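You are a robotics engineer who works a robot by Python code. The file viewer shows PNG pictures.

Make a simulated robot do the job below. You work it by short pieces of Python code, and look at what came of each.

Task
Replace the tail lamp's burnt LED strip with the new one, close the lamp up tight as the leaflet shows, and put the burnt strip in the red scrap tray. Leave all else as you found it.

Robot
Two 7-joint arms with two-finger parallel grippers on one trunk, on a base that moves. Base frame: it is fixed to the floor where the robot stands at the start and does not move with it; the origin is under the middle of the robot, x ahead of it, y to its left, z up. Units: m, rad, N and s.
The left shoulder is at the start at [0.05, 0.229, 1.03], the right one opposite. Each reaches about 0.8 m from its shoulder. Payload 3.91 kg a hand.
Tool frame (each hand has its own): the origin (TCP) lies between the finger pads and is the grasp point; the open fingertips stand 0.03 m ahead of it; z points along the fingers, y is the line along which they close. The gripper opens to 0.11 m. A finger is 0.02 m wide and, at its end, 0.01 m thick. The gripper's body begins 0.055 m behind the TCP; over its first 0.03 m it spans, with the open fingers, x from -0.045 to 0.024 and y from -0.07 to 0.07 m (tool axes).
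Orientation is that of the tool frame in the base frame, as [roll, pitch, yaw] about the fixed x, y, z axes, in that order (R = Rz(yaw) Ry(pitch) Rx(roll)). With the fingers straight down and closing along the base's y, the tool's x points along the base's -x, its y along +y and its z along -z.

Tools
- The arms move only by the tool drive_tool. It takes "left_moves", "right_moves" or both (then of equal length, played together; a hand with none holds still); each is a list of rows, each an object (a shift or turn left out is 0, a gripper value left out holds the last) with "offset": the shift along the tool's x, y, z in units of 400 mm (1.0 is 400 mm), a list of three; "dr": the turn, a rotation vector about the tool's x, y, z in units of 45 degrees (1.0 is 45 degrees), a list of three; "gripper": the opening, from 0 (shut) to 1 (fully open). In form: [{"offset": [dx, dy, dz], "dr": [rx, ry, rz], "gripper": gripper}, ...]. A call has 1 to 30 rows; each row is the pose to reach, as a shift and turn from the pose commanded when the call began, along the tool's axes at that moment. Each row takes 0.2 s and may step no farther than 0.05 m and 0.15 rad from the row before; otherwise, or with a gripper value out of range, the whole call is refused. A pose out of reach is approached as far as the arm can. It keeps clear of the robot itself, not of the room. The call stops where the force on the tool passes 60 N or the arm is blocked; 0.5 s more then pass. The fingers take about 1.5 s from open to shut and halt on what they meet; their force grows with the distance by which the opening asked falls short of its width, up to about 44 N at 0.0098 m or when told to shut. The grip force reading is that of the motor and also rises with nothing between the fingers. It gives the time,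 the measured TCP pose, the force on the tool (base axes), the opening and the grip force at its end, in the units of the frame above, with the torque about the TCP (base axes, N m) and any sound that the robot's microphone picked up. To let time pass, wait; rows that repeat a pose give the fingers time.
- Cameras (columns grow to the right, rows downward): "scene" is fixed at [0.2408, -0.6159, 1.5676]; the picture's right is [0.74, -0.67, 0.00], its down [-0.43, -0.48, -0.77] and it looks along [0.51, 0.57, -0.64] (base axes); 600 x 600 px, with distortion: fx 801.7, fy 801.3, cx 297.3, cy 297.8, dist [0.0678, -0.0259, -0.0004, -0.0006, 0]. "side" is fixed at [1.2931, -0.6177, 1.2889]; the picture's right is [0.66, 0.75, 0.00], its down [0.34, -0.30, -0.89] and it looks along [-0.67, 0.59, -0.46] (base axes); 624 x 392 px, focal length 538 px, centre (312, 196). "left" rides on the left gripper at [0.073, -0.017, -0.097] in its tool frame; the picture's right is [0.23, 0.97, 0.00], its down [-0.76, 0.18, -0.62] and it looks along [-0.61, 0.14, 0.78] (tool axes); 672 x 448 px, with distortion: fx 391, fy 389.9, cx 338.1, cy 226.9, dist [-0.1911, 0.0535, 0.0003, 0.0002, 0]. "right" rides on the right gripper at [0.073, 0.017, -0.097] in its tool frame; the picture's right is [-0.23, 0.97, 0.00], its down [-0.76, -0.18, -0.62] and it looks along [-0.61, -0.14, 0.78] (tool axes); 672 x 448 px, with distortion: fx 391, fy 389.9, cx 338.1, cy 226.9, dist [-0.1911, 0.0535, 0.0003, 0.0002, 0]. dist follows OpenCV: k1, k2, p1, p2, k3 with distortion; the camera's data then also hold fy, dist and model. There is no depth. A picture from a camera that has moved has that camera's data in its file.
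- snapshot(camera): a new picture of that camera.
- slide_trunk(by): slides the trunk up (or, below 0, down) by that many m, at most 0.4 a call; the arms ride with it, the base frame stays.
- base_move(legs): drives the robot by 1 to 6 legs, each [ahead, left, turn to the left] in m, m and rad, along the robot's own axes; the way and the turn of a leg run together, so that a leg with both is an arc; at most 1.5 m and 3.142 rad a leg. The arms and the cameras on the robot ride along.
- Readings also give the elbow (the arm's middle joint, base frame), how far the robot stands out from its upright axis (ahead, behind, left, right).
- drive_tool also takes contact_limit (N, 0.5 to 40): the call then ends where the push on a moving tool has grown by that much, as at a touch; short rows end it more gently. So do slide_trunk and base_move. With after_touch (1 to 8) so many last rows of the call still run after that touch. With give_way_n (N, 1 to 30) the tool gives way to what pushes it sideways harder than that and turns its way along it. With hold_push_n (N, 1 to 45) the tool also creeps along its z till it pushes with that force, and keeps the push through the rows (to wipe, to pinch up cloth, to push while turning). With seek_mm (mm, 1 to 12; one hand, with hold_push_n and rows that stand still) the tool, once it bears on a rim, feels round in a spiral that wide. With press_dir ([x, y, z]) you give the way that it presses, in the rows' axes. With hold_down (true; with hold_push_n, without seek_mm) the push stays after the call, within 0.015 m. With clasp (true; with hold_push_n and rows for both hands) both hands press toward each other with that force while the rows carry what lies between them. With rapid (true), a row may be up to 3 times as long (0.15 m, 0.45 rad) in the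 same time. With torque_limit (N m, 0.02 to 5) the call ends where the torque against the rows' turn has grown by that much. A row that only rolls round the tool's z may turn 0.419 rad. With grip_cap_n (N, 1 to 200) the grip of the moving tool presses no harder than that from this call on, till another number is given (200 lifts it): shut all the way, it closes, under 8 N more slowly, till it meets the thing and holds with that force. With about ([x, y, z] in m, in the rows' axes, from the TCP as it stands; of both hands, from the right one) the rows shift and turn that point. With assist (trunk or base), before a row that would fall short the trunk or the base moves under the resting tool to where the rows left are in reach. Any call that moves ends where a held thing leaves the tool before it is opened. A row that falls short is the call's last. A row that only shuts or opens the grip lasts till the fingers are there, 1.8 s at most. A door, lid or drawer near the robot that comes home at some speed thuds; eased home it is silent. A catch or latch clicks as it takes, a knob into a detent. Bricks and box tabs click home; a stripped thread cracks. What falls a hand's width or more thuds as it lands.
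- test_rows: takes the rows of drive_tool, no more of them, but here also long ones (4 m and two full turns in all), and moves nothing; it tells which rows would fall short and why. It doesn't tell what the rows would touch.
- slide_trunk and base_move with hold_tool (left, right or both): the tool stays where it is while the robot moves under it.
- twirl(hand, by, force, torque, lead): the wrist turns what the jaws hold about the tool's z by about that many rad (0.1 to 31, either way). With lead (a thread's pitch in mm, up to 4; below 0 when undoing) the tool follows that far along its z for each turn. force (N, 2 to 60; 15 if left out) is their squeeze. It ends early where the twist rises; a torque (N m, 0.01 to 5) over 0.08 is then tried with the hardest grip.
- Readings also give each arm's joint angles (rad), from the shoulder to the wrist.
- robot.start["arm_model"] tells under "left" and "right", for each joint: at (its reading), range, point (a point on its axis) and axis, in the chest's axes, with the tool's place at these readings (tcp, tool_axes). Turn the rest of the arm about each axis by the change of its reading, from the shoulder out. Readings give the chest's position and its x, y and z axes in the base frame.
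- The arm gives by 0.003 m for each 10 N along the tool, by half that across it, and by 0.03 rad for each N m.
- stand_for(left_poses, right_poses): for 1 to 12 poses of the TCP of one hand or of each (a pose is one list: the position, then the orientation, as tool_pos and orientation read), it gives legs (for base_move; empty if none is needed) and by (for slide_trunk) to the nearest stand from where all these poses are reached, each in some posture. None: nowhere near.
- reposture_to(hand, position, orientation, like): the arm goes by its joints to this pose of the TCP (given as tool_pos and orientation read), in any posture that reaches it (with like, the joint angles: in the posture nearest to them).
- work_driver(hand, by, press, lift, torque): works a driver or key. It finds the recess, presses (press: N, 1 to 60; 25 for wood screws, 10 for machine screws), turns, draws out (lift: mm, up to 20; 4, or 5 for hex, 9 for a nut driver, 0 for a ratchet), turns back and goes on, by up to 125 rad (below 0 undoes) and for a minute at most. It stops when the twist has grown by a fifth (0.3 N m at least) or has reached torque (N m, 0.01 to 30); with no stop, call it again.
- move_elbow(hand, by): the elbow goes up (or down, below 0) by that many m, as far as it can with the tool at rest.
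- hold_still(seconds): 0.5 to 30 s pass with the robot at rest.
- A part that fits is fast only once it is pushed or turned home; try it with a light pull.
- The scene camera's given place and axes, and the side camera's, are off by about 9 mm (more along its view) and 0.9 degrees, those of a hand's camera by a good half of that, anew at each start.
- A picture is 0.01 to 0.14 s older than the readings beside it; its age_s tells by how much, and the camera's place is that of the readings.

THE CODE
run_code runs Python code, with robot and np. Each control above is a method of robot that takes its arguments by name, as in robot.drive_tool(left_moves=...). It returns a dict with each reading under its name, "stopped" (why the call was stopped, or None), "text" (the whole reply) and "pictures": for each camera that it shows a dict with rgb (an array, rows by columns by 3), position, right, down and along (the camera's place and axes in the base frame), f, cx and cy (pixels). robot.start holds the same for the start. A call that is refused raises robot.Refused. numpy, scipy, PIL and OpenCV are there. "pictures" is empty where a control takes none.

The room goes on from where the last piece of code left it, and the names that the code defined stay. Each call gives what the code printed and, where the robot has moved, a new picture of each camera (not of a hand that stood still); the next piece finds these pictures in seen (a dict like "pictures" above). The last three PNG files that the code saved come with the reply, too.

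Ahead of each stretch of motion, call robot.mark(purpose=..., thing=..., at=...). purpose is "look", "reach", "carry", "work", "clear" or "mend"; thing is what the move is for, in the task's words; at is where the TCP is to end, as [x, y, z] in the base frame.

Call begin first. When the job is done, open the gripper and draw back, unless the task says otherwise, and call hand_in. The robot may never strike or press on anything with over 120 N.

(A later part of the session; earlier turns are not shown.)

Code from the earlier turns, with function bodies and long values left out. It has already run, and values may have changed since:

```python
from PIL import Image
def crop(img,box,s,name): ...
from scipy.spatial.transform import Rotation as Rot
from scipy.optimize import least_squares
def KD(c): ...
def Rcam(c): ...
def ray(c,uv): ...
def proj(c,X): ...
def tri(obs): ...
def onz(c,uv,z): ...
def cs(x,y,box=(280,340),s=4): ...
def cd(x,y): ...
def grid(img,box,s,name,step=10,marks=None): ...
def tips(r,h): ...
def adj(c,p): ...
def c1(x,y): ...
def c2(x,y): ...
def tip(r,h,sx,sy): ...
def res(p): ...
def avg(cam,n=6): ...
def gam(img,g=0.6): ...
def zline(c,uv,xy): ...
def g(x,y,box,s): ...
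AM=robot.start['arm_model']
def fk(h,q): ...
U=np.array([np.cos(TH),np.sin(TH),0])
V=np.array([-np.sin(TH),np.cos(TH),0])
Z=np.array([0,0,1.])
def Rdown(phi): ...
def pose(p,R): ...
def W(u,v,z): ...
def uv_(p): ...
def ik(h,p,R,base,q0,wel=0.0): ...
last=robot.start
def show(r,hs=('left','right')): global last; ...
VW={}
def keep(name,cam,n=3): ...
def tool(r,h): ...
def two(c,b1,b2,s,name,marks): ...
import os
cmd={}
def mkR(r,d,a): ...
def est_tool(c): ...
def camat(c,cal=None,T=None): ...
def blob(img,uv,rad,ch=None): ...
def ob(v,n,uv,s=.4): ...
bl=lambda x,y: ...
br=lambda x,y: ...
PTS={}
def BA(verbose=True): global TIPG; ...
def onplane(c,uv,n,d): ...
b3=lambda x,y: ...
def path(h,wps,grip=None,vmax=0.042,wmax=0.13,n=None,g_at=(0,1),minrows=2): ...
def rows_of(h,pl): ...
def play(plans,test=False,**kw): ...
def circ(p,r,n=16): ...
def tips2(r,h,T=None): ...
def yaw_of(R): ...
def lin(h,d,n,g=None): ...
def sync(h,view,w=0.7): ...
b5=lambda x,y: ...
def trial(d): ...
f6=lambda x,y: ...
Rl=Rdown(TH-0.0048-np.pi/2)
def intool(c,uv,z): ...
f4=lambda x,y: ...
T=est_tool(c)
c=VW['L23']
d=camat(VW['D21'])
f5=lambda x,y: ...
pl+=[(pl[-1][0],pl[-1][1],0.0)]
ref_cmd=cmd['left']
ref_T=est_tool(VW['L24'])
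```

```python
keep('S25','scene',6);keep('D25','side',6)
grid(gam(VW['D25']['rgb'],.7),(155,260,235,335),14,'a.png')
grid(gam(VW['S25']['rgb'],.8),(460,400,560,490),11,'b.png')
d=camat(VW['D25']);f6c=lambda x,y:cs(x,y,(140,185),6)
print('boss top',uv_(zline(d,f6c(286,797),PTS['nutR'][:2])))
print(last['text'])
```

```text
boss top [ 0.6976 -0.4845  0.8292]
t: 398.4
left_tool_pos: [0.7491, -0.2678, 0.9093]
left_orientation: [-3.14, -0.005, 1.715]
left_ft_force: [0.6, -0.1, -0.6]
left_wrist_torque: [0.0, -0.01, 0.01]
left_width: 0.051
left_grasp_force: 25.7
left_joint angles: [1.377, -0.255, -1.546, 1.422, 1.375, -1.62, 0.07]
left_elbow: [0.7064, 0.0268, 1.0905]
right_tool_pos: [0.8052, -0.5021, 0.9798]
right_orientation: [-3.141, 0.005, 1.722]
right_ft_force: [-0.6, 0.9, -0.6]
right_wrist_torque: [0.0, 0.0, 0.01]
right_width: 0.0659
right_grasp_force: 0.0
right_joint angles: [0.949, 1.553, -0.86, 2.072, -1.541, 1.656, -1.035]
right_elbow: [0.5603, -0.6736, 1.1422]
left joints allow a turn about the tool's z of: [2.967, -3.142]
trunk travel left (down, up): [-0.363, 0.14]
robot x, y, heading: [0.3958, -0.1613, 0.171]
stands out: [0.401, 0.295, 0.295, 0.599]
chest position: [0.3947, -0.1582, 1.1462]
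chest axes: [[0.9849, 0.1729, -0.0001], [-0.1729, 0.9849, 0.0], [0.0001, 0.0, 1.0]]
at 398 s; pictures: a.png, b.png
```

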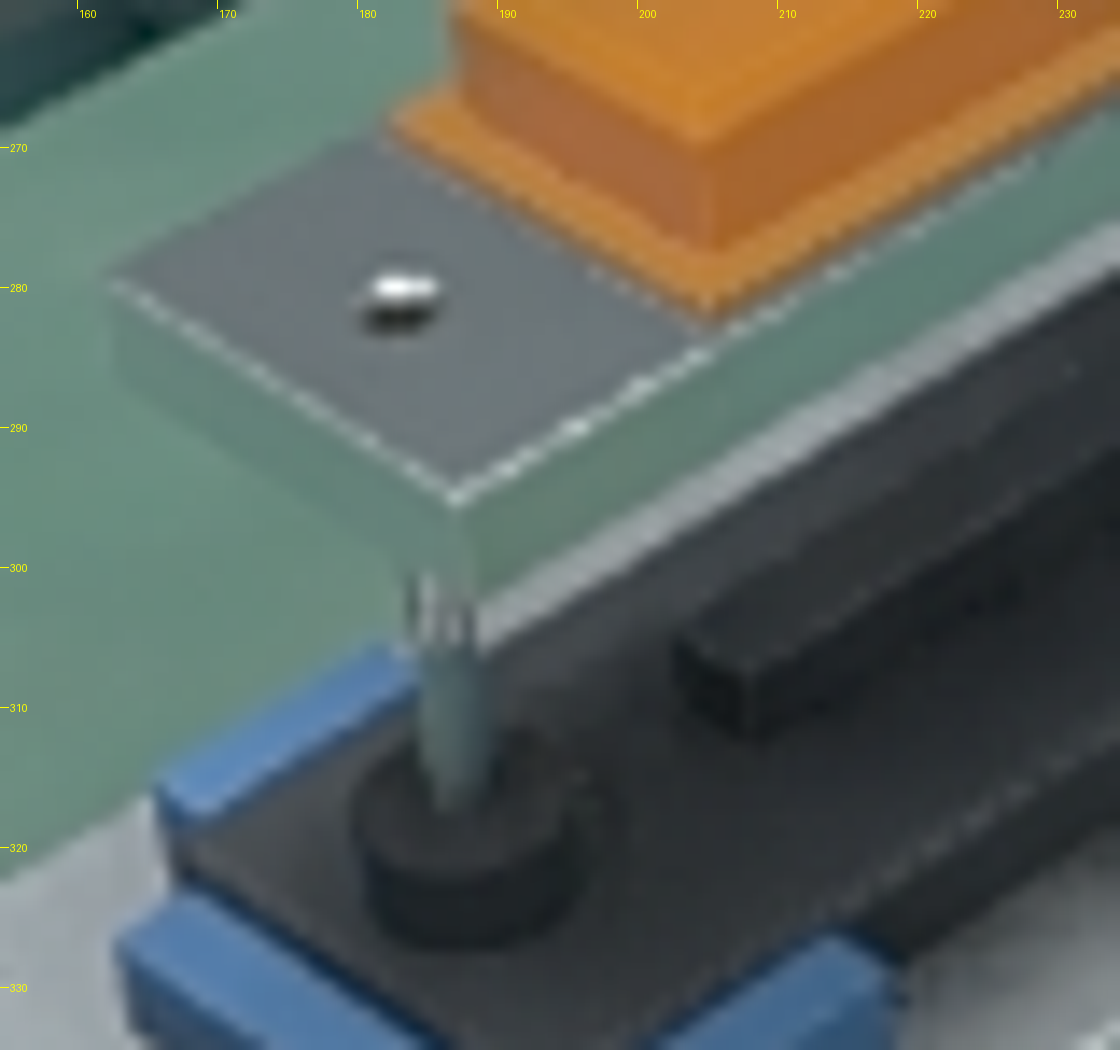

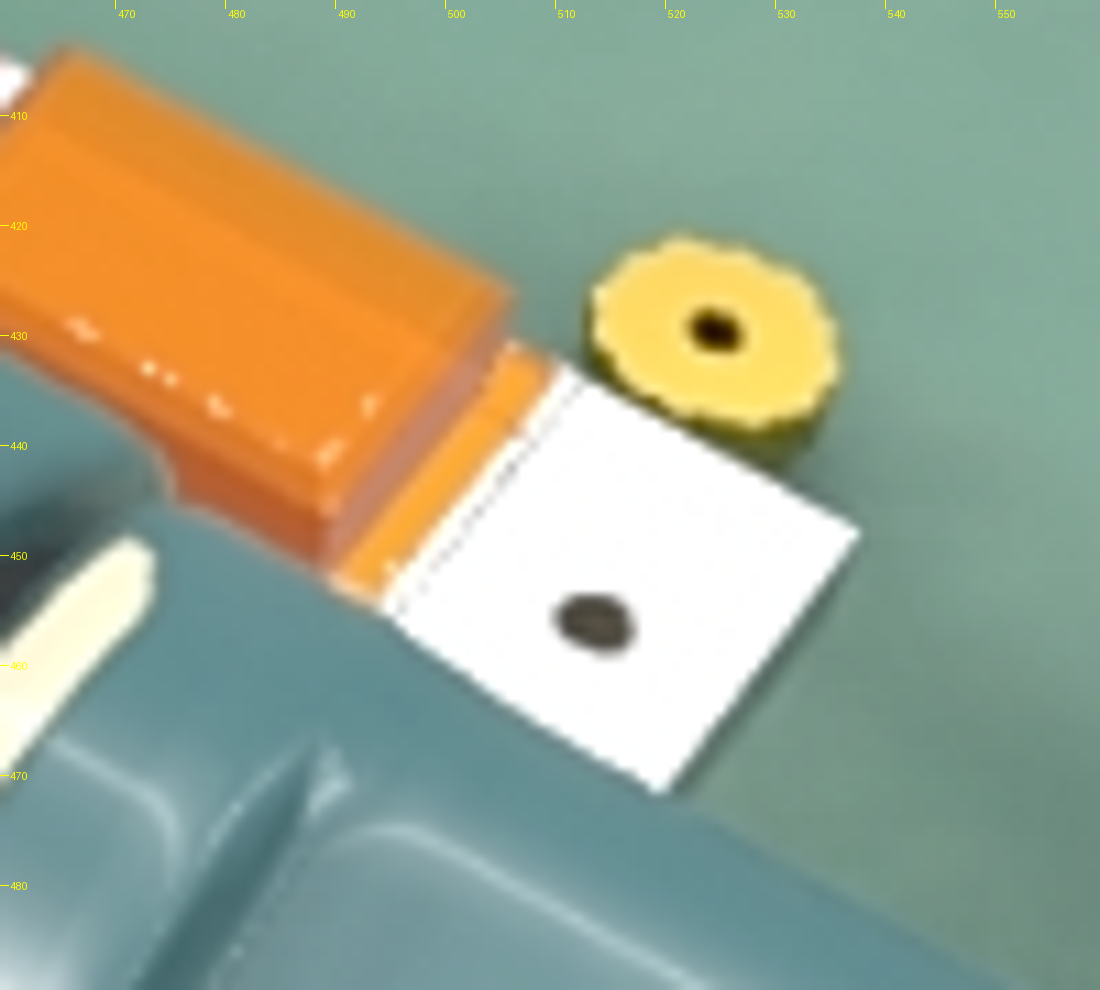

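```python
grid(gam(VW['D21']['rgb'],.8),(170,285,205,320),28,'a.png',step=5)
grid(gam(VW['D21']['rgb'],.8),(282,220,312,250),28,'b.png',step=5)
d=camat(VW['D25']);f14=lambda x,y:cs(x,y,(155,260),14)
cor=W(.6978+.0253,-.4976,0)[:2]
print('refl top',uv_(zline(d,f14(455,497),cor))-[0,0,.042],'refl bottom near corner',uv_(zline(d,f14(122,388),W(.6978-.0253,-.4976,0)[:2]))-[0,0,.042])
print('refl bottom edge',uv_(onplane(d,f14(800,432),U,.6985+.0253))-[0,0,.042])
dd=d['position'][:2]-PTS['nutR'][:2];dd/=np.linalg.norm(dd)
print('boss front top',uv_(zline(d,f14(470,872),PTS['nutR'][:2]+dd*.010)),'boss front bottom',uv_(zline(d,f14(478,948),PTS['nutR'][:2]+dd*.010)),'stud foot',uv_(zline(d,f14(458,815),PTS['nutR'][:2]+dd*.003)))
for v,uv,rad in[('D21',(347.5,280.5),3.5)]:
    a=blob(VW[v]['rgb'],uv,rad);b=blob(VW['L17']['rgb'],(337,186),13);X_,e=tri([(camat(VW[v]),a),(camat(VW['L17']),b)]);print('left nut on mat',uv_(X_),e)
r_=robot.hold_still(seconds=3);print([l for l in r_['text'].split('\n') if 'force' in l or 'sound' in l or 'torque' in l])
```

```text
refl top [ 0.7233 -0.4973  0.8435] refl bottom near corner [ 0.6727 -0.4972  0.8311]
refl bottom edge [ 0.7238 -0.4605  0.8293]
boss front top [ 0.7061 -0.4898  0.8298] boss front bottom [ 0.7059 -0.49    0.8209] stud foot [ 0.7    -0.4862  0.831 ]
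left nut on mat [ 0.7997 -0.2705  0.8153] [array([0., 0.]), array([-0.1,  0. ])]
['left_ft_force: [0.7, -0.3, -2.0]', 'left_mean force: [0.02, 0.1, -1.63]', 'left_wrist_torque: [0.02, 0.03, -0.04]', 'left_grasp_force: 25.9', 'right_ft_force: [0.3, -0.8, 0.4]', 'right_mean force: [0.03, 0.01, 0.05]', 'right_wrist_torque: [0.01, -0.01, 0.03]', 'right_grasp_force: 0.0']
at 401 s; pictures: scene, side, a.png, b.png
```

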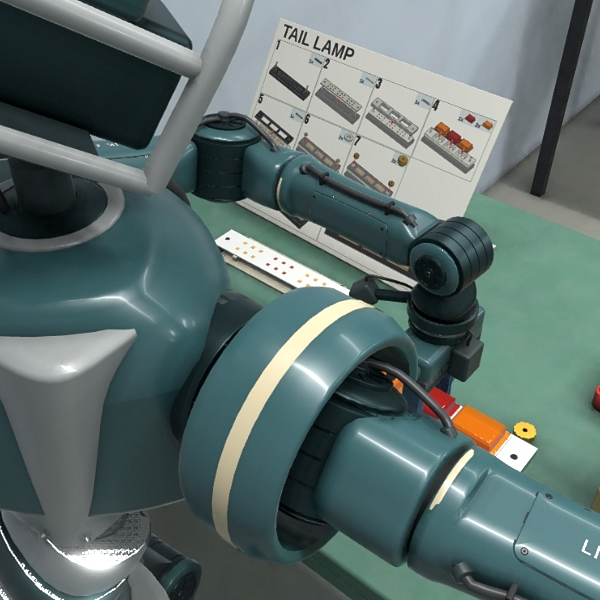

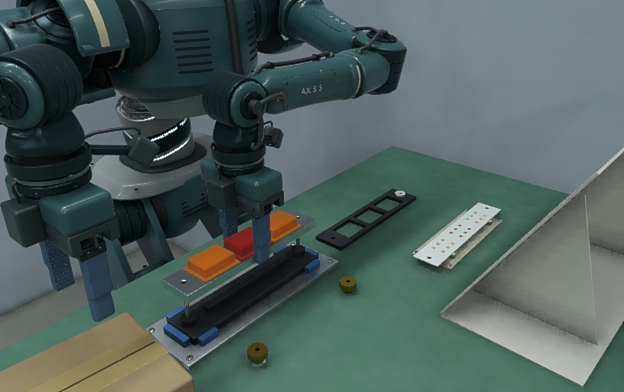

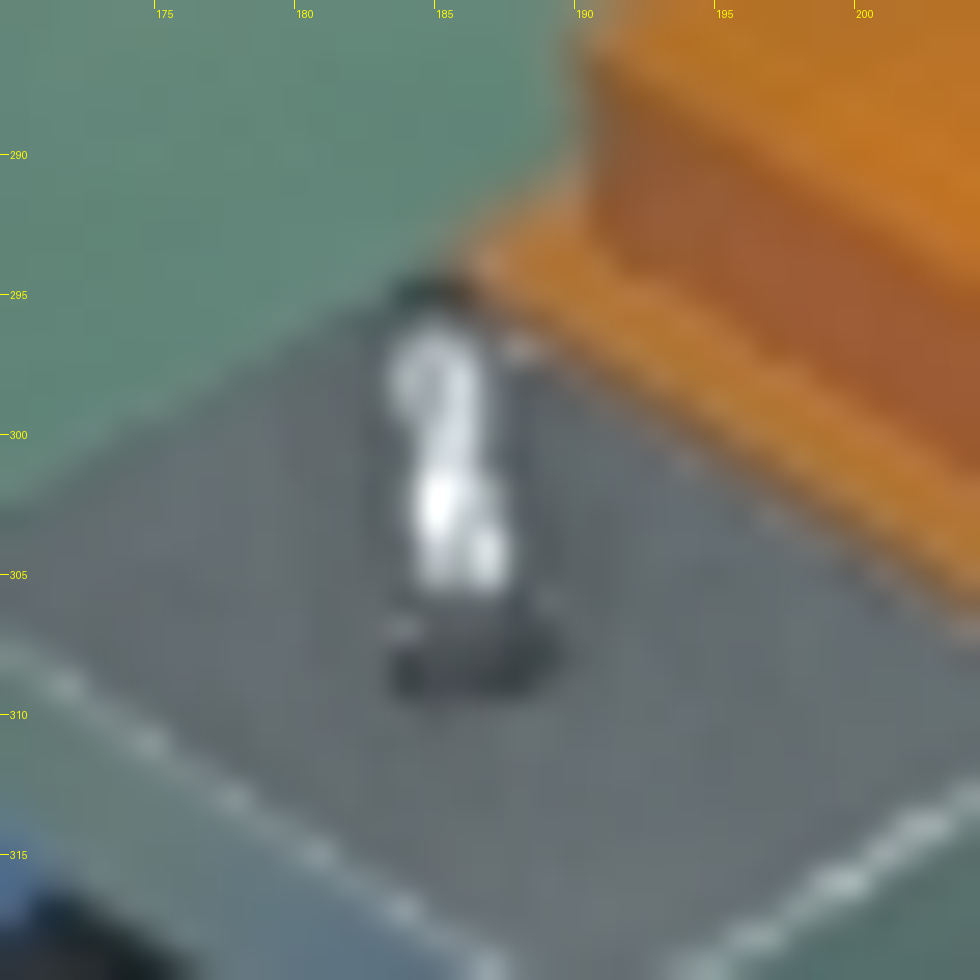

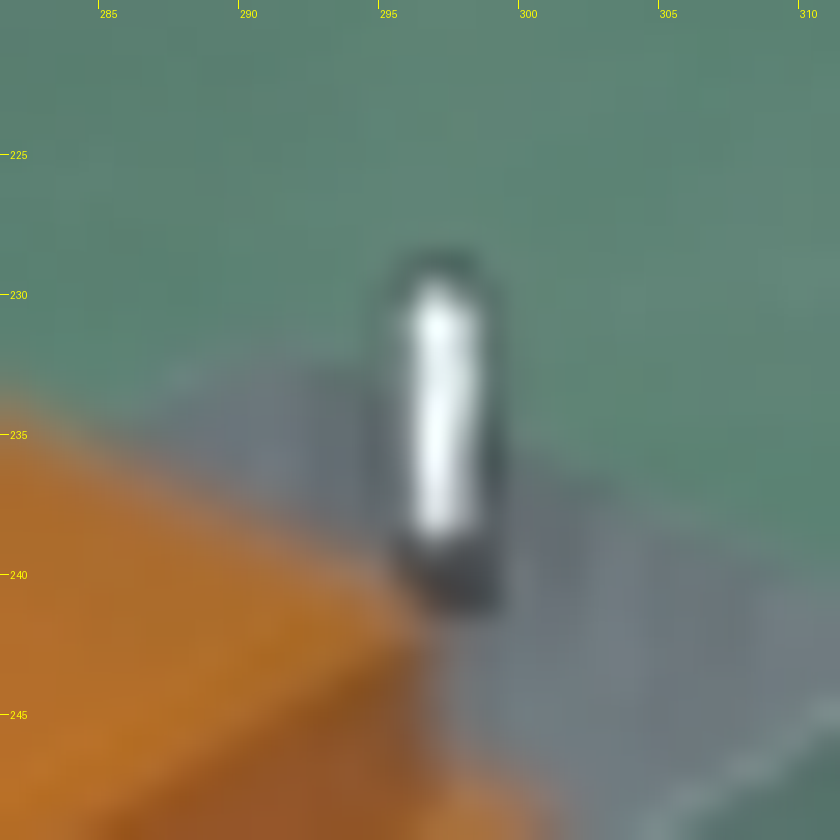

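```python
def side_by(a,b,box,s,name,g=.7):
    grid(gam(a,g),box,s,'t1.png');grid(gam(b,g),box,s,'t2.png')
    A=Image.open('t1.png');B=Image.open('t2.png');im=Image.new('RGB',(A.width*2,A.height));im.paste(A,(0,0));im.paste(B,(A.width,0));im.save(name);os.remove('t1.png');os.remove('t2.png')
side_by(VW['L24']['rgb'],VW['L25']['rgb'],(240,0,500,320),2.6,'a.png',1)
side_by(VW['D24']['rgb'],VW['D25']['rgb'],(270,200,330,270),11,'b.png')
side_by(VW['D24']['rgb'],VW['D25']['rgb'],(155,260,215,335),11,'c.png')
```

```text
at 401 s; pictures: a.png, b.png, c.png
```

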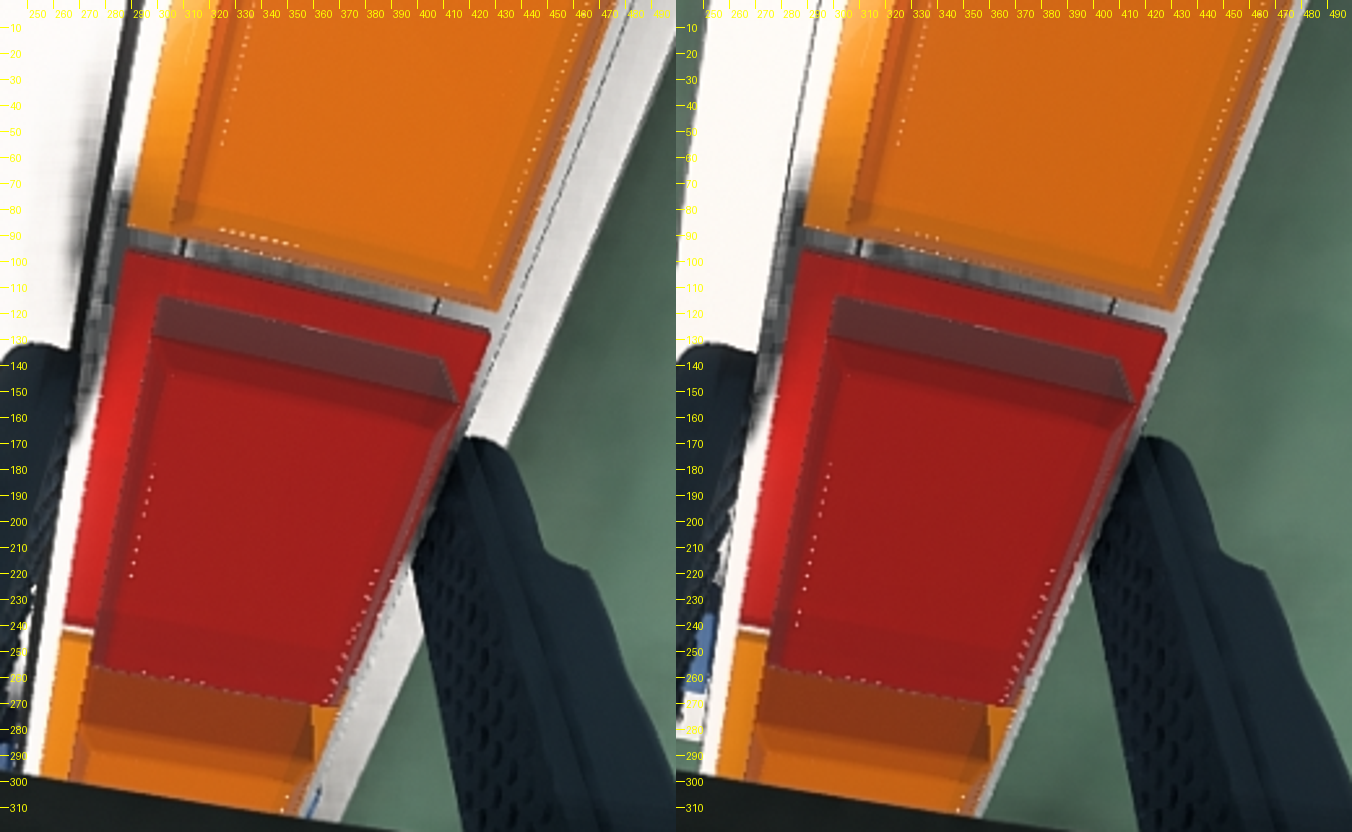

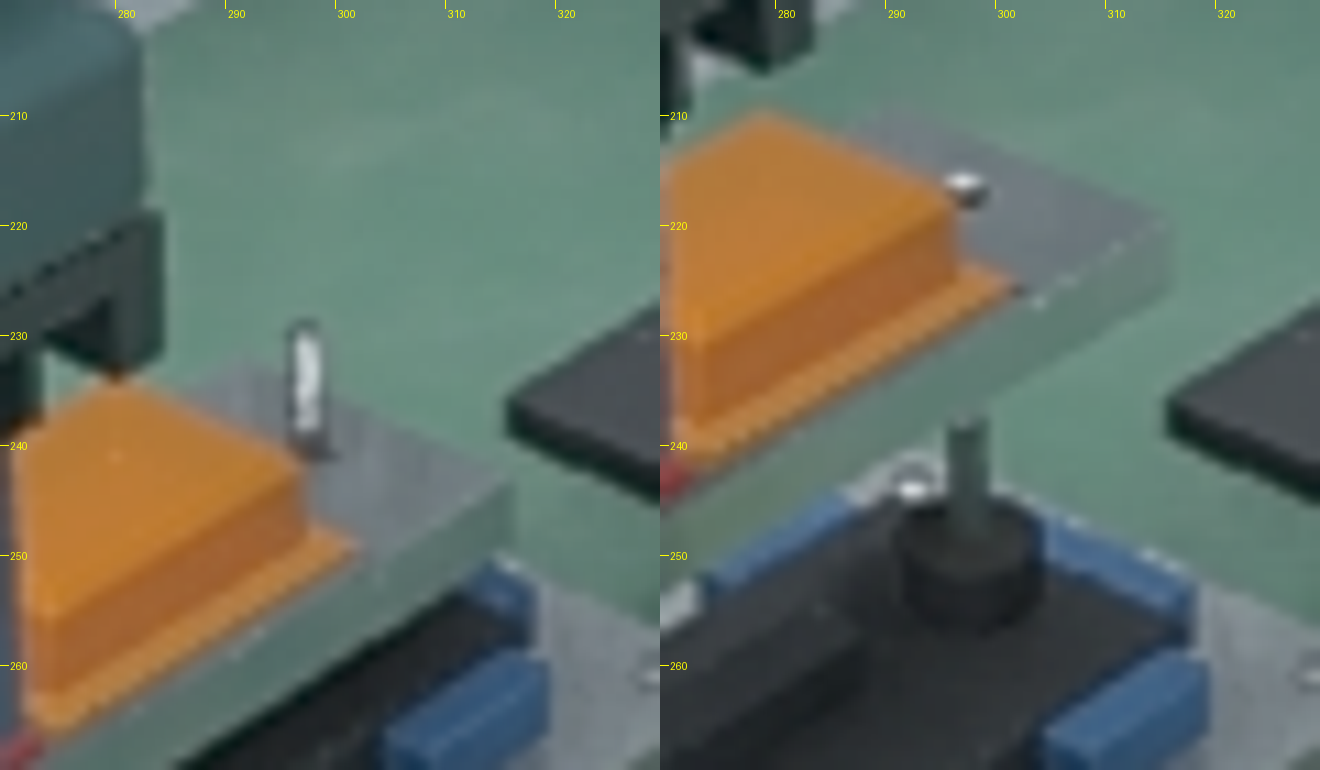

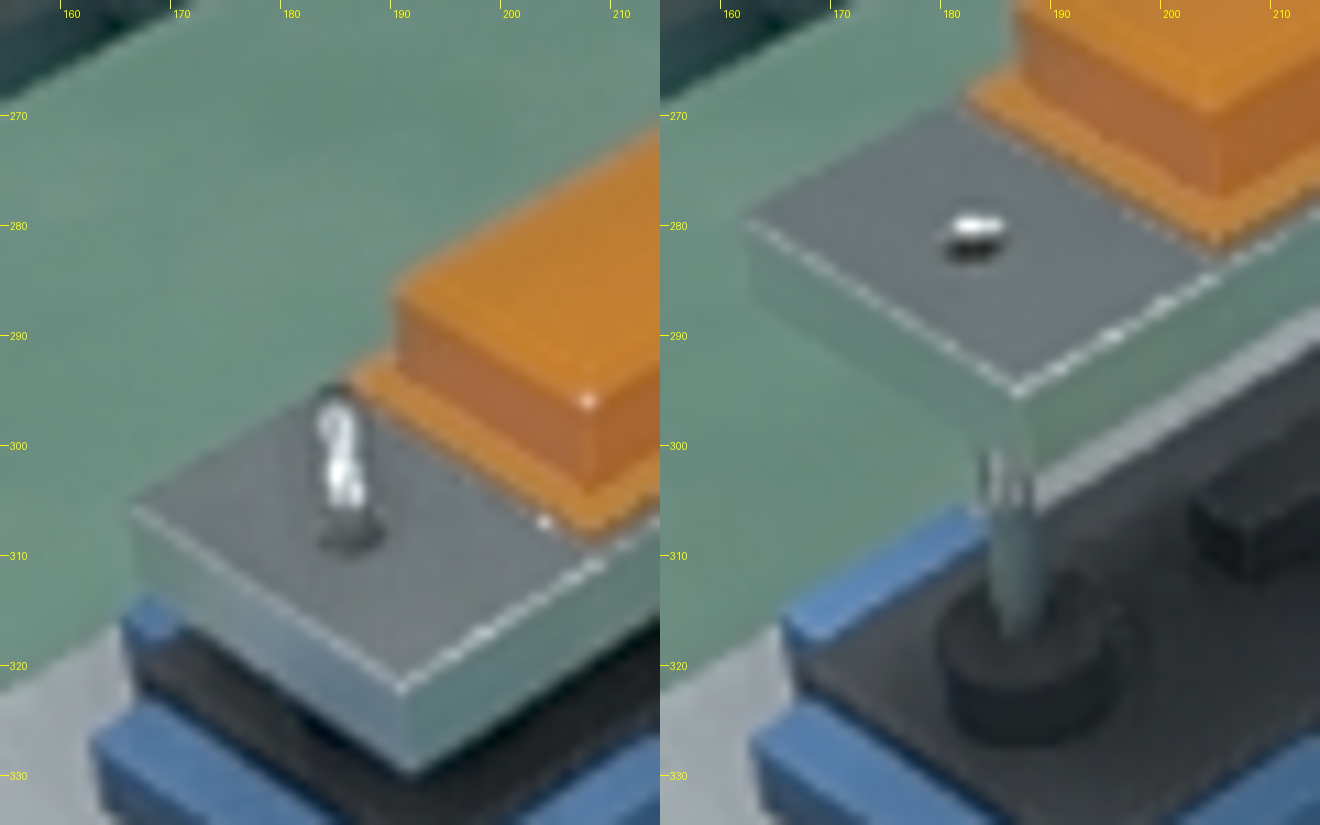

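```python
d=camat(VW['D24']);f11=lambda x,y:cs(x,y,(155,260),11)
for n,uv,xy in[('top far',(402,690),W(.6985+.0253,-.4972,0)),('bot far',(412,779),W(.6985+.0253,-.4972,0)),('top near',(131,506),W(.6985-.0253,-.4972,0)),('bot near',(137,595),W(.6985-.0253,-.4972,0))]:
    print(n,uv_(zline(d,f11(*uv),xy[:2])))
for n,uv in[('top far',(1018-660,391)),]: print(n,uv_(zline(d,f11(*uv),W(.6985+.0253,-.4972,0)[:2])))
mk=np.r_[circ(np.r_[PTS['nutR'][:2],.830],.010,24),circ(np.r_[PTS['nutR'][:2],.820],.010,24)]
grid(gam(VW['D25']['rgb'],.5),(170,295,205,335),24,'a.png',step=5,marks=proj(d,mk))
f28=lambda x,y:cs(x,y,(170,285),28)
print('stud tipR',uv_(zline(d,f28(435,285),PTS['nutR'][:2])),'L',uv_(zline(d,cs(438,255,(282,220),28),PTS['nutL'][:2])))
```

```text
top far [ 0.7238 -0.4972  0.8434]
bot far [ 0.7236 -0.4974  0.8305]
top near [ 0.6732 -0.4972  0.844 ]
bot near [ 0.6727 -0.498   0.8309]
top far [ 0.7236 -0.4975  0.8856]
stud tipR [ 0.6982 -0.4835  0.8657] L [ 0.6992 -0.2681  0.8661]
at 401 s; pictures: a.png
```

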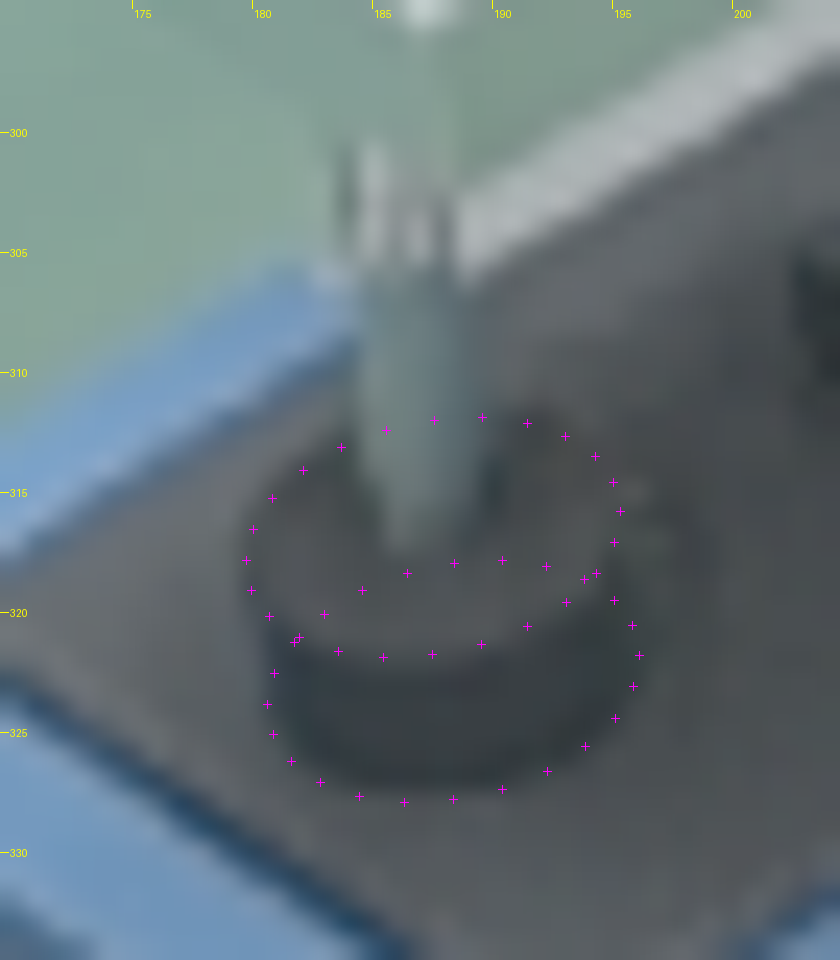

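```python
robot.mark(purpose='mend',thing='burnt LED strip clinging under the reflector',at=list(map(float,ref_cmd[0])))
r=play({'left':lin('left',-0.0425*Z,10)},contact_limit=5)
```

```text
t 403.8 stopped None
left uvz [ 0.6995 -0.3766  0.866 ] rot [ 0.007  -0.0016 -0.0054] w 0.051 g 26.2 F [-2.8 -0.8  0. ] T [ 0.27  0.09 -0.01] q [1.339, -0.255, -1.625, 1.398, 1.347, -1.543, 0.063]
left joints allow a turn about the tool's z of: [2.967, -3.142] | robot x, y, heading: [0.3958, -0.1614, 0.171] | chest position: [0.3946, -0.1607, 1.1394]
left cmd [ 0.6999 -0.3772  0.8665]
at 404 s; pictures: scene, left, side
```

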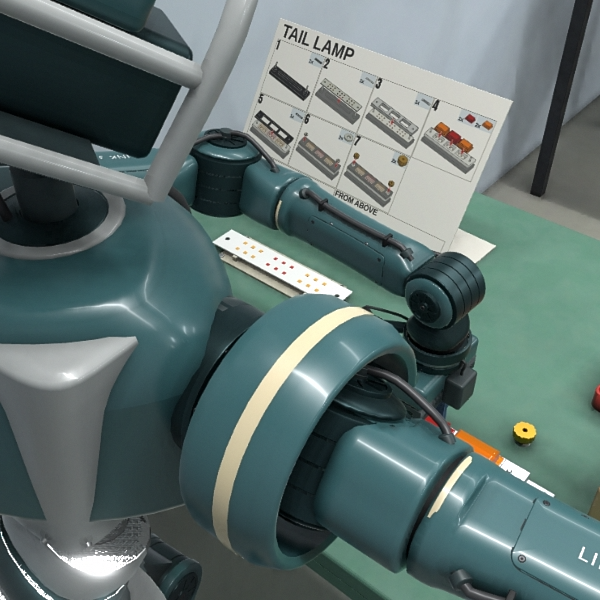

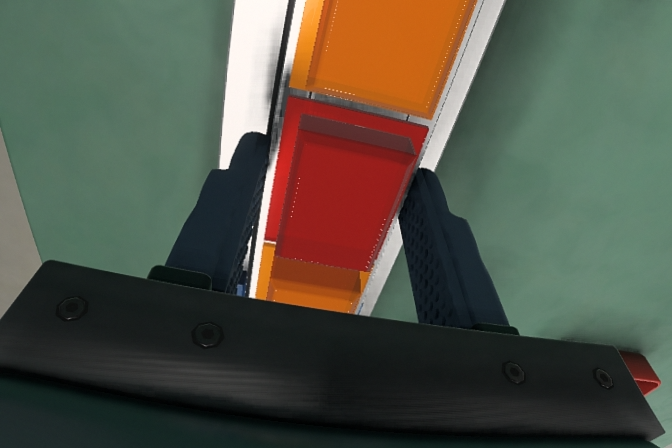

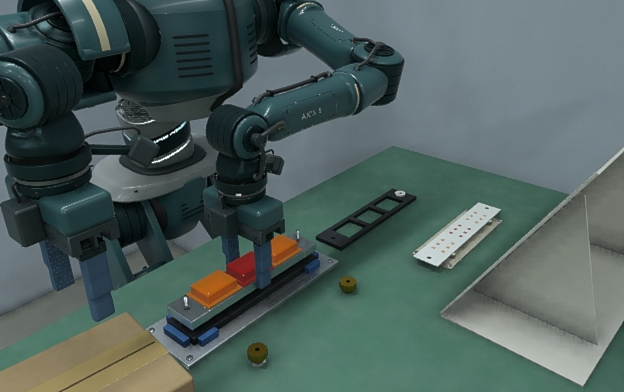

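```python
c0=cmd['left'][0]-0.0005*U;Rc=cmd['left'][1]
def to(h,p,n=2,g=None,R=None):
    return lin(h,np.array(p)-cmd[h][0],n,g)
for d_ in (-0.0018*Z,-0.0018*Z+0.0028*V,-0.0018*Z-0.0028*V,-0.0018*Z-0.002*U,-0.0018*Z+0.002*U):
    pl=to('left',c0+d_,2)
    r=robot.drive_tool(left_moves=rows_of('left',pl));cmd['left']=(c0+d_,Rc);last=r
    print(np.round(uv_(d_)*1000,1),uv_(np.array(r['left_tool_pos'])),np.round(uv_(np.array(r['left_ft_force'])),1),np.round(uv_(np.array(r['left_wrist_torque'])),2),r['stopped'],[l for l in r['text'].split('\n') if 'sound' in l or 'hear' in l])
pl=to('left',c0,1);cmd_=cmd['left'];pl+=[(c0+0.004*(i+1)*Z,Rc,None) for i in range(4)]
r=play({'left':pl})
keep('D26','side');keep('L26','left')
grid(gam(VW['D26']['rgb']),(140,195,345,370),6,'c.png')
```

```text
[ 0.   0.  -1.8] [ 0.6994 -0.3766  0.8659] [-0.6 -1.5  5.4] [0.2  0.06 0.  ] None []
[-0.   2.8 -1.8] [ 0.6994 -0.3749  0.8662] [ 0.4 -4.2  3.5] [0.15 0.05 0.  ] None []
[ 0.  -2.8 -1.8] [ 0.6994 -0.3771  0.8656] [0.5 5.  4.9] [ 0.13  0.11 -0.01] None []
[-2.   0.  -1.8] [ 0.6988 -0.3767  0.8676] [ 2.2 -0.3  4.1] [ 0.24 -0.04 -0.06] None []
[ 2.  -0.  -1.8] [ 0.7006 -0.376   0.8668] [-4.5  0.2  2.6] [0.17 0.1  0.01] None []
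t 408.6 stopped None
left uvz [ 0.6993 -0.3781  0.8818] rot [ 0.002  -0.0036 -0.0064] w 0.051 g 26.1 F [-0.   0.4 -2.2] T [-0.   -0.01 -0.01] q [1.358, -0.251, -1.597, 1.417, 1.36, -1.569, 0.073]
left joints allow a turn about the tool's z of: [2.967, -3.142] | robot x, y, heading: [0.3939, -0.1574, 0.176] | chest position: [0.395, -0.1597, 1.1398]
left cmd [ 0.6994 -0.3772  0.8825]
at 409 s; pictures: scene, left, side, c.png
```

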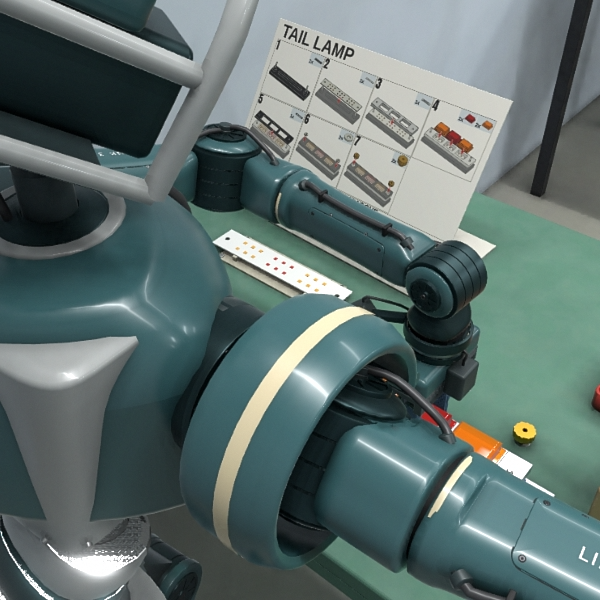

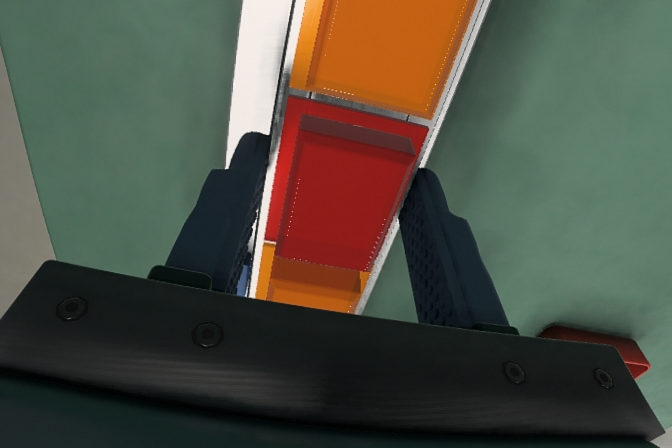

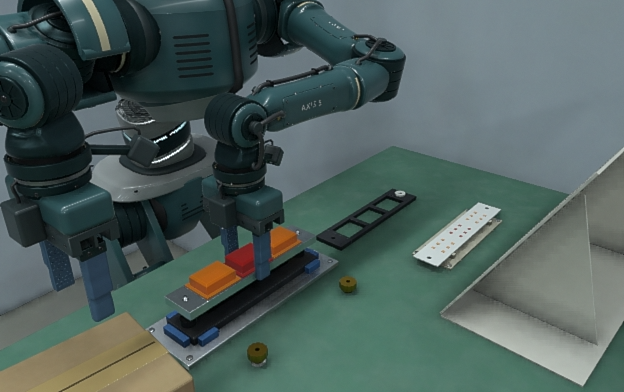

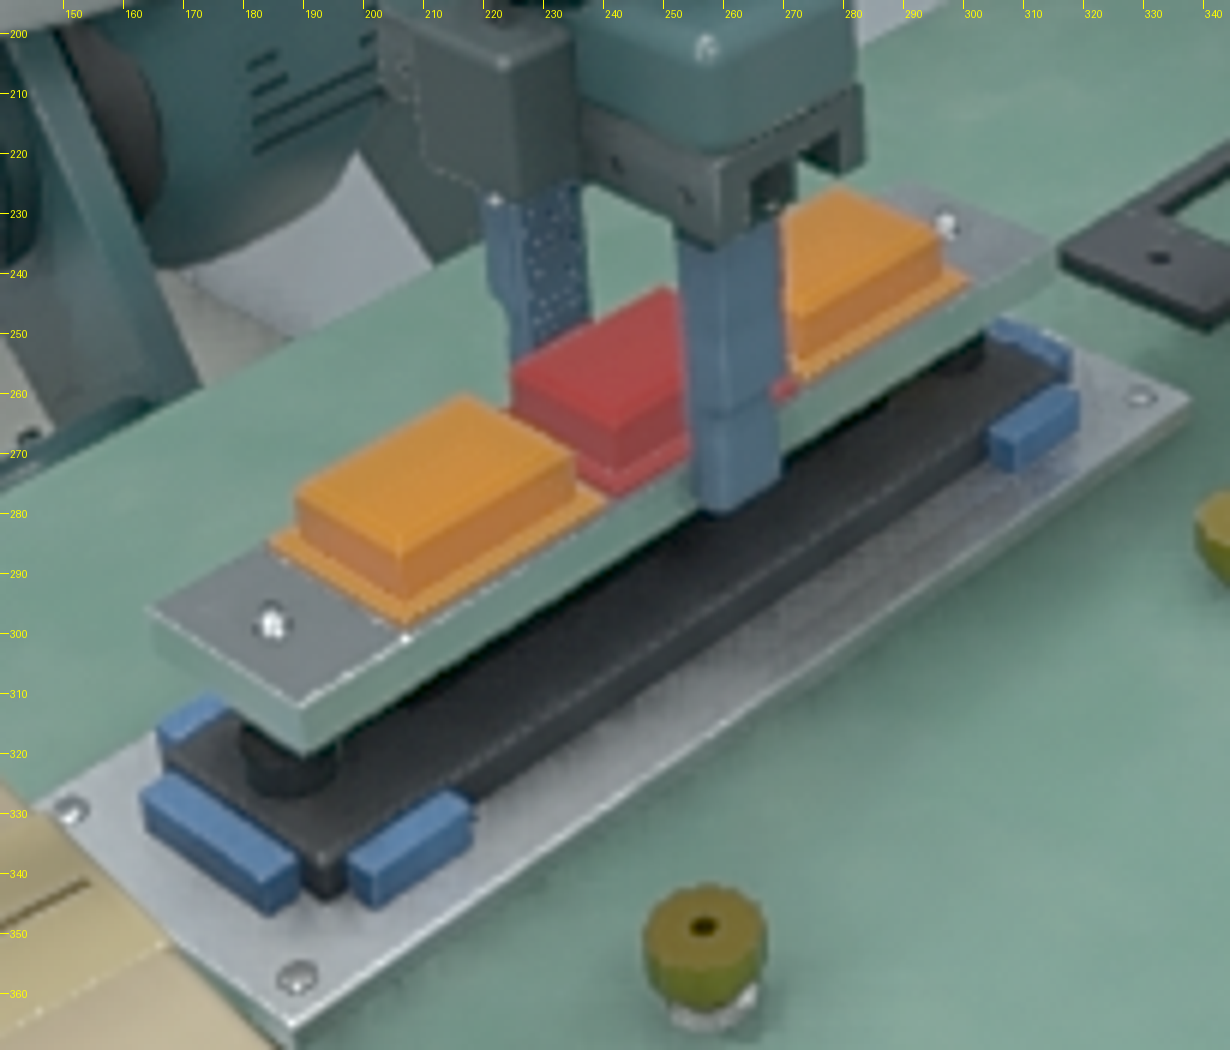

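```python
base=(np.array(last['chest position']),0.174);Rb=Rot.from_euler('z',base[1]).as_matrix()
Rup=Rot.from_rotvec(-np.pi*V).as_matrix()@Rl
print(np.array([U,V,Z])@Rup, np.array([U,V,Z])@(Rot.from_rotvec(-np.pi/2*V).as_matrix()@Rl)[:,2])
def ikc(h,p,R,q0,w=0.6):
    bp,hd=base;pl=Rb.T@(p-bp);Rl_=Rb.T@R;rg=np.array(AM[h]['range']);mid=rg.mean(1);half=(rg[:,1]-rg[:,0])/2
    def f(q):
        t,Rt,pts=fk(h,q)
        return np.r_[(t-pl)*300,Rot.from_matrix(Rt.T@Rl_).as_rotvec()*60,((q-mid)/half)**5*0.5,(q-q0)*w]
    s=least_squares(f,np.clip(q0,rg[:,0]+.01,rg[:,1]-.01),bounds=(rg[:,0],rg[:,1]),max_nfev=60)
    t,Rt,pts=fk(h,s.x)
    return s.x,np.linalg.norm(t-pl)+0.1*np.linalg.norm(Rot.from_matrix(Rt.T@Rl_).as_rotvec()),np.min(np.minimum(s.x-rg[:,0],rg[:,1]-s.x)),uv_(Rb@pts[3]+bp)
q=np.array(last['left_joint angles'])
for z in(.95,1.05,1.15,1.2,1.24):
    q,e,m,el=ikc('left',W(.76,-.28,z),Rl,q);print('L',z,q,round(e,4),round(m,2),el)
for name,ax in(('about -V (via +U)',-V),('about +U (via +V)',U),('about -U',-U)):
    print(name);q=np.array(last['right_joint angles'])
    for s in np.linspace(0,1,9):
        R=Rot.from_rotvec(np.pi*s*ax).as_matrix()@Rl;wr=W(.72,-.62,1.17)*(1-s)+W(.76,-.33,.96)*s
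        q,e,m,el=ikc('right',wr+0.19*R[:,2],R,q,.3);print(round(s,2),q,round(e,4),round(m,2),el)
```

```text
[[-0.0048 -1.     -0.    ]
 [ 1.     -0.0048 -0.    ]
 [-0.     -0.      1.    ]] [ 1. -0.  0.]
L 0.95 [ 1.5316  0.057  -1.5283  1.5911  1.5324 -1.6117 -0.0664] 0.0 0.4 [0.7216 0.0179 1.1284]
L 1.05 [ 1.7679  0.0476 -1.4726  1.537   1.7652 -1.6829 -0.0889] 0.0 0.32 [0.7154 0.0149 1.2025]
L 1.15 [ 2.0143  0.0181 -1.4604  1.371   1.9896 -1.7621 -0.1804] 0.0 0.25 [0.6908 0.0053 1.2749]
L 1.2 [ 2.1621 -0.0101 -1.513   1.2402  2.1253 -1.7935 -0.2674] 0.0 0.21 [ 0.6682 -0.0041  1.3134]
L 1.24 [ 2.274  -0.0479 -1.5697  1.1062  2.23   -1.8362 -0.3532] 0.0 0.17 [ 0.6474 -0.0163  1.3394]
about -V (via +U)
0.0 [ 0.9717  1.5571 -0.8641  2.0657 -1.5262  1.6692 -1.0347] 0.0 0.34 [ 0.4526 -0.7541  1.1396]
0.12 [ 0.9443  1.4644 -0.8963  2.1193 -1.8398  1.3361 -0.8909] 0.0 0.39 [ 0.4757 -0.7503  1.1215]
0.25 [ 0.9027  1.3508 -0.9161  2.1499 -2.272   1.0999 -0.6699] 0.0 0.36 [ 0.5017 -0.7422  1.0979]
0.38 [ 0.7318  1.1823 -0.7827  2.1567 -2.7998  1.     -0.4667] 0.0 0.06 [ 0.5263 -0.7241  1.0522]
0.5 [ 0.4114 -0.4014  0.4176  2.1361 -2.8623  0.9574 -2.2534] 0.003 0.0 [ 0.5514 -0.3282  0.8827]
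0.62 [ 0.2671 -0.2643  0.1708  2.0988 -2.7004  0.4364 -2.2198] 0.0 0.14 [ 0.5183 -0.3649  0.8555]
0.75 [ 0.2094 -0.0105 -0.1103  2.0358 -2.4043 -0.154  -2.3832] 0.0 0.39 [ 0.5057 -0.4375  0.8407]
0.88 [ 0.2921  0.2604 -0.4432  1.9516 -2.4118 -0.7598 -2.3729] 0.0 0.45 [ 0.5278 -0.514   0.856 ]
1.0 [ 0.46    0.3942 -0.7706  1.8471 -2.5187 -1.2642 -2.4512] 0.0 0.34 [ 0.5667 -0.5478  0.8849]
about +U (via +V)
0.0 [ 0.9717  1.5571 -0.8641  2.0657 -1.5262  1.6692 -1.0347] 0.0 0.34 [ 0.4526 -0.7541  1.1396]
0.12 [ 0.9392  1.464  -0.8907  2.1193 -1.2855  1.408  -0.9241] 0.0 0.39 [ 0.4757 -0.7503  1.1213]
0.25 [ 0.8696  1.345  -0.8782  2.1501 -1.0928  1.123  -0.9106] 0.0 0.36 [ 0.5017 -0.7418  1.0951]
0.38 [ 0.7586  1.192  -0.8155  2.157  -0.9053  0.869  -0.9985] 0.0 0.36 [ 0.5267 -0.7252  1.0562]
0.5 [ 0.5936  0.9765 -0.6762  2.1398 -0.7225  0.7137 -1.1651] 0.0 0.37 [ 0.5436 -0.692   0.9961]
0.62 [ 0.4311  0.6887 -0.5176  2.0991 -0.5755  0.6837 -1.3523] 0.0 0.41 [ 0.5448 -0.6315  0.9239]
0.75 [ 0.3099  0.3766 -0.3929  2.036  -0.4388  0.7563 -1.5354] 0.0 0.48 [ 0.5308 -0.5493  0.8682]
0.88 [ 0.2326  0.1147 -0.3201  1.9517 -0.2502  0.8969 -1.7222] 0.0 0.52 [ 0.5123 -0.472   0.8438]
1.0 [ 0.2037 -0.0221 -0.329   1.8473  0.0506  1.0948 -1.9396] 0.0 0.38 [ 0.5028 -0.4297  0.8402]
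about -U
0.0 [ 0.9717  1.5571 -0.8641  2.0657 -1.5262  1.6692 -1.0347] 0.0 0.34 [ 0.4526 -0.7541  1.1396]
0.12 [ 1.1311  1.4767 -1.0955  2.1193 -1.907   1.8564 -0.965 ] 0.0 0.15 [ 0.4754 -0.7507  1.1282]
0.25 [ 1.7727  1.3845 -1.8705  2.1499 -2.18    2.0071 -0.8846] 0.0001 0.0 [ 0.5048 -0.7442  1.1494]
0.38 [ 2.2732  1.0958 -2.5656  2.124  -2.1871  2.0071 -0.6948] 0.0191 0.0 [ 0.5546 -0.7126  1.2249]
0.5 [ 2.2861  0.929  -2.5656  2.0506 -2.2089  2.0071 -0.7429] 0.0843 0.0 [ 0.5852 -0.683   1.2546]
0.62 [ 2.4663  0.4895 -2.5656  2.1595 -1.7912  2.0071 -0.5824] 0.1284 0.0 [ 0.6123 -0.5766  1.3469]
0.75 [ 2.6866 -0.2721 -2.5656  2.4281 -1.3284  2.0071 -0.3671] 0.1594 0.0 [ 0.5646 -0.3477  1.3981]
0.88 [ 2.7984 -0.4014 -2.5656  2.3882 -1.5596  2.0071 -0.7426] 0.1437 0.0 [ 0.5291 -0.3112  1.3989]
1.0 [ 2.8332 -0.4014 -2.5656  2.3915 -2.2583  2.0071 -1.4674] 0.1833 0.0 [ 0.5201 -0.3114  1.4026]
at 409 s; pictures: none, as the robot has not moved
```

```python
def Rflip(s): return Rot.from_rotvec(np.pi*s*U).as_matrix()@Rl
Rup=Rflip(1)
dz=-0.11
for dv in(0.0,-0.025):
    Lw=[(W(.70,-.377,.92),Rl),(W(.76,-.28,1.275+dz),Rl)]+[(W(.76,-.28,1.275+dz),Rl)]*4+[(W(.76,-.28,1.275+dz),Rl)]
    Rw=[cmd['right'],cmd['right'],(W(.735,-.53,1.07+dz),Rflip(.25)),(W(.75,-.40,1.06+dz),Rflip(.5)),(W(.757,-.32,1.10+dz),Rflip(.75)),(W(.76,-.28+dv,1.16+dz),Rup),(W(.76,-.28+dv,1.275-.066+dz),Rup)]
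    trial({'left':Lw,'right':Rw})
```

```text
right hand would fall short: row 6 (row 6: the arm would meet the other arm; short by 0.045 m and 3.386 rad; the last pose is in reach with the trunk moved by -0.25 m; with assist the robot looks for a place from which the rows are in reach)
--
right hand would fall short: row 6 (row 6: the arm would meet the other arm; short by 0.038 m and 3.351 rad; the last pose is in reach with the trunk moved by -0.25 m; with assist the robot looks for a place from which the rows are in reach)
--
at 409 s; pictures: scene, side
```

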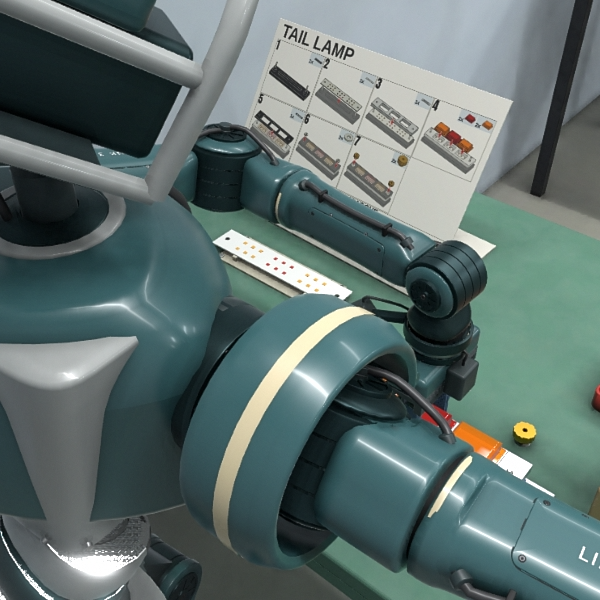

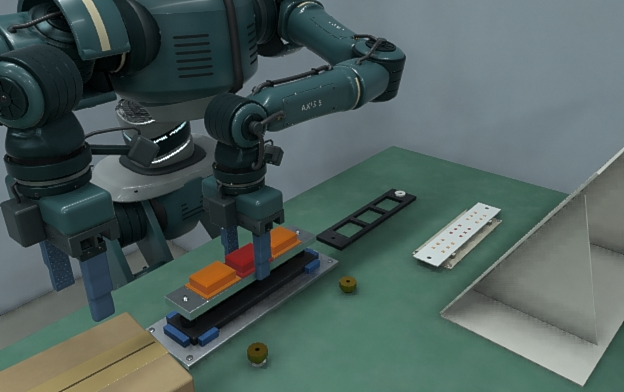

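```python
for dv in(0.0,-0.025):
    Lw=[(W(.70,-.377,.92),Rl),(W(.76,-.28,1.275+dz),Rl)]+[(W(.76,-.28,1.275+dz),Rl)]*5
    Rw=[cmd['right'],cmd['right'],(W(.735,-.53,1.07+dz),Rflip(.25)),(W(.75,-.40,1.06+dz),Rflip(.5)),(W(.757,-.32,1.10+dz),Rflip(.75)),(W(.76,-.28+dv,1.16+dz),Rflip(.99)),(W(.76,-.28+dv,1.275-.066+dz),Rflip(.99))]
    trial({'left':Lw,'right':Rw})
```

```text
every row is in reach
--
every row is in reach
--
at 409 s; pictures: scene, side
```

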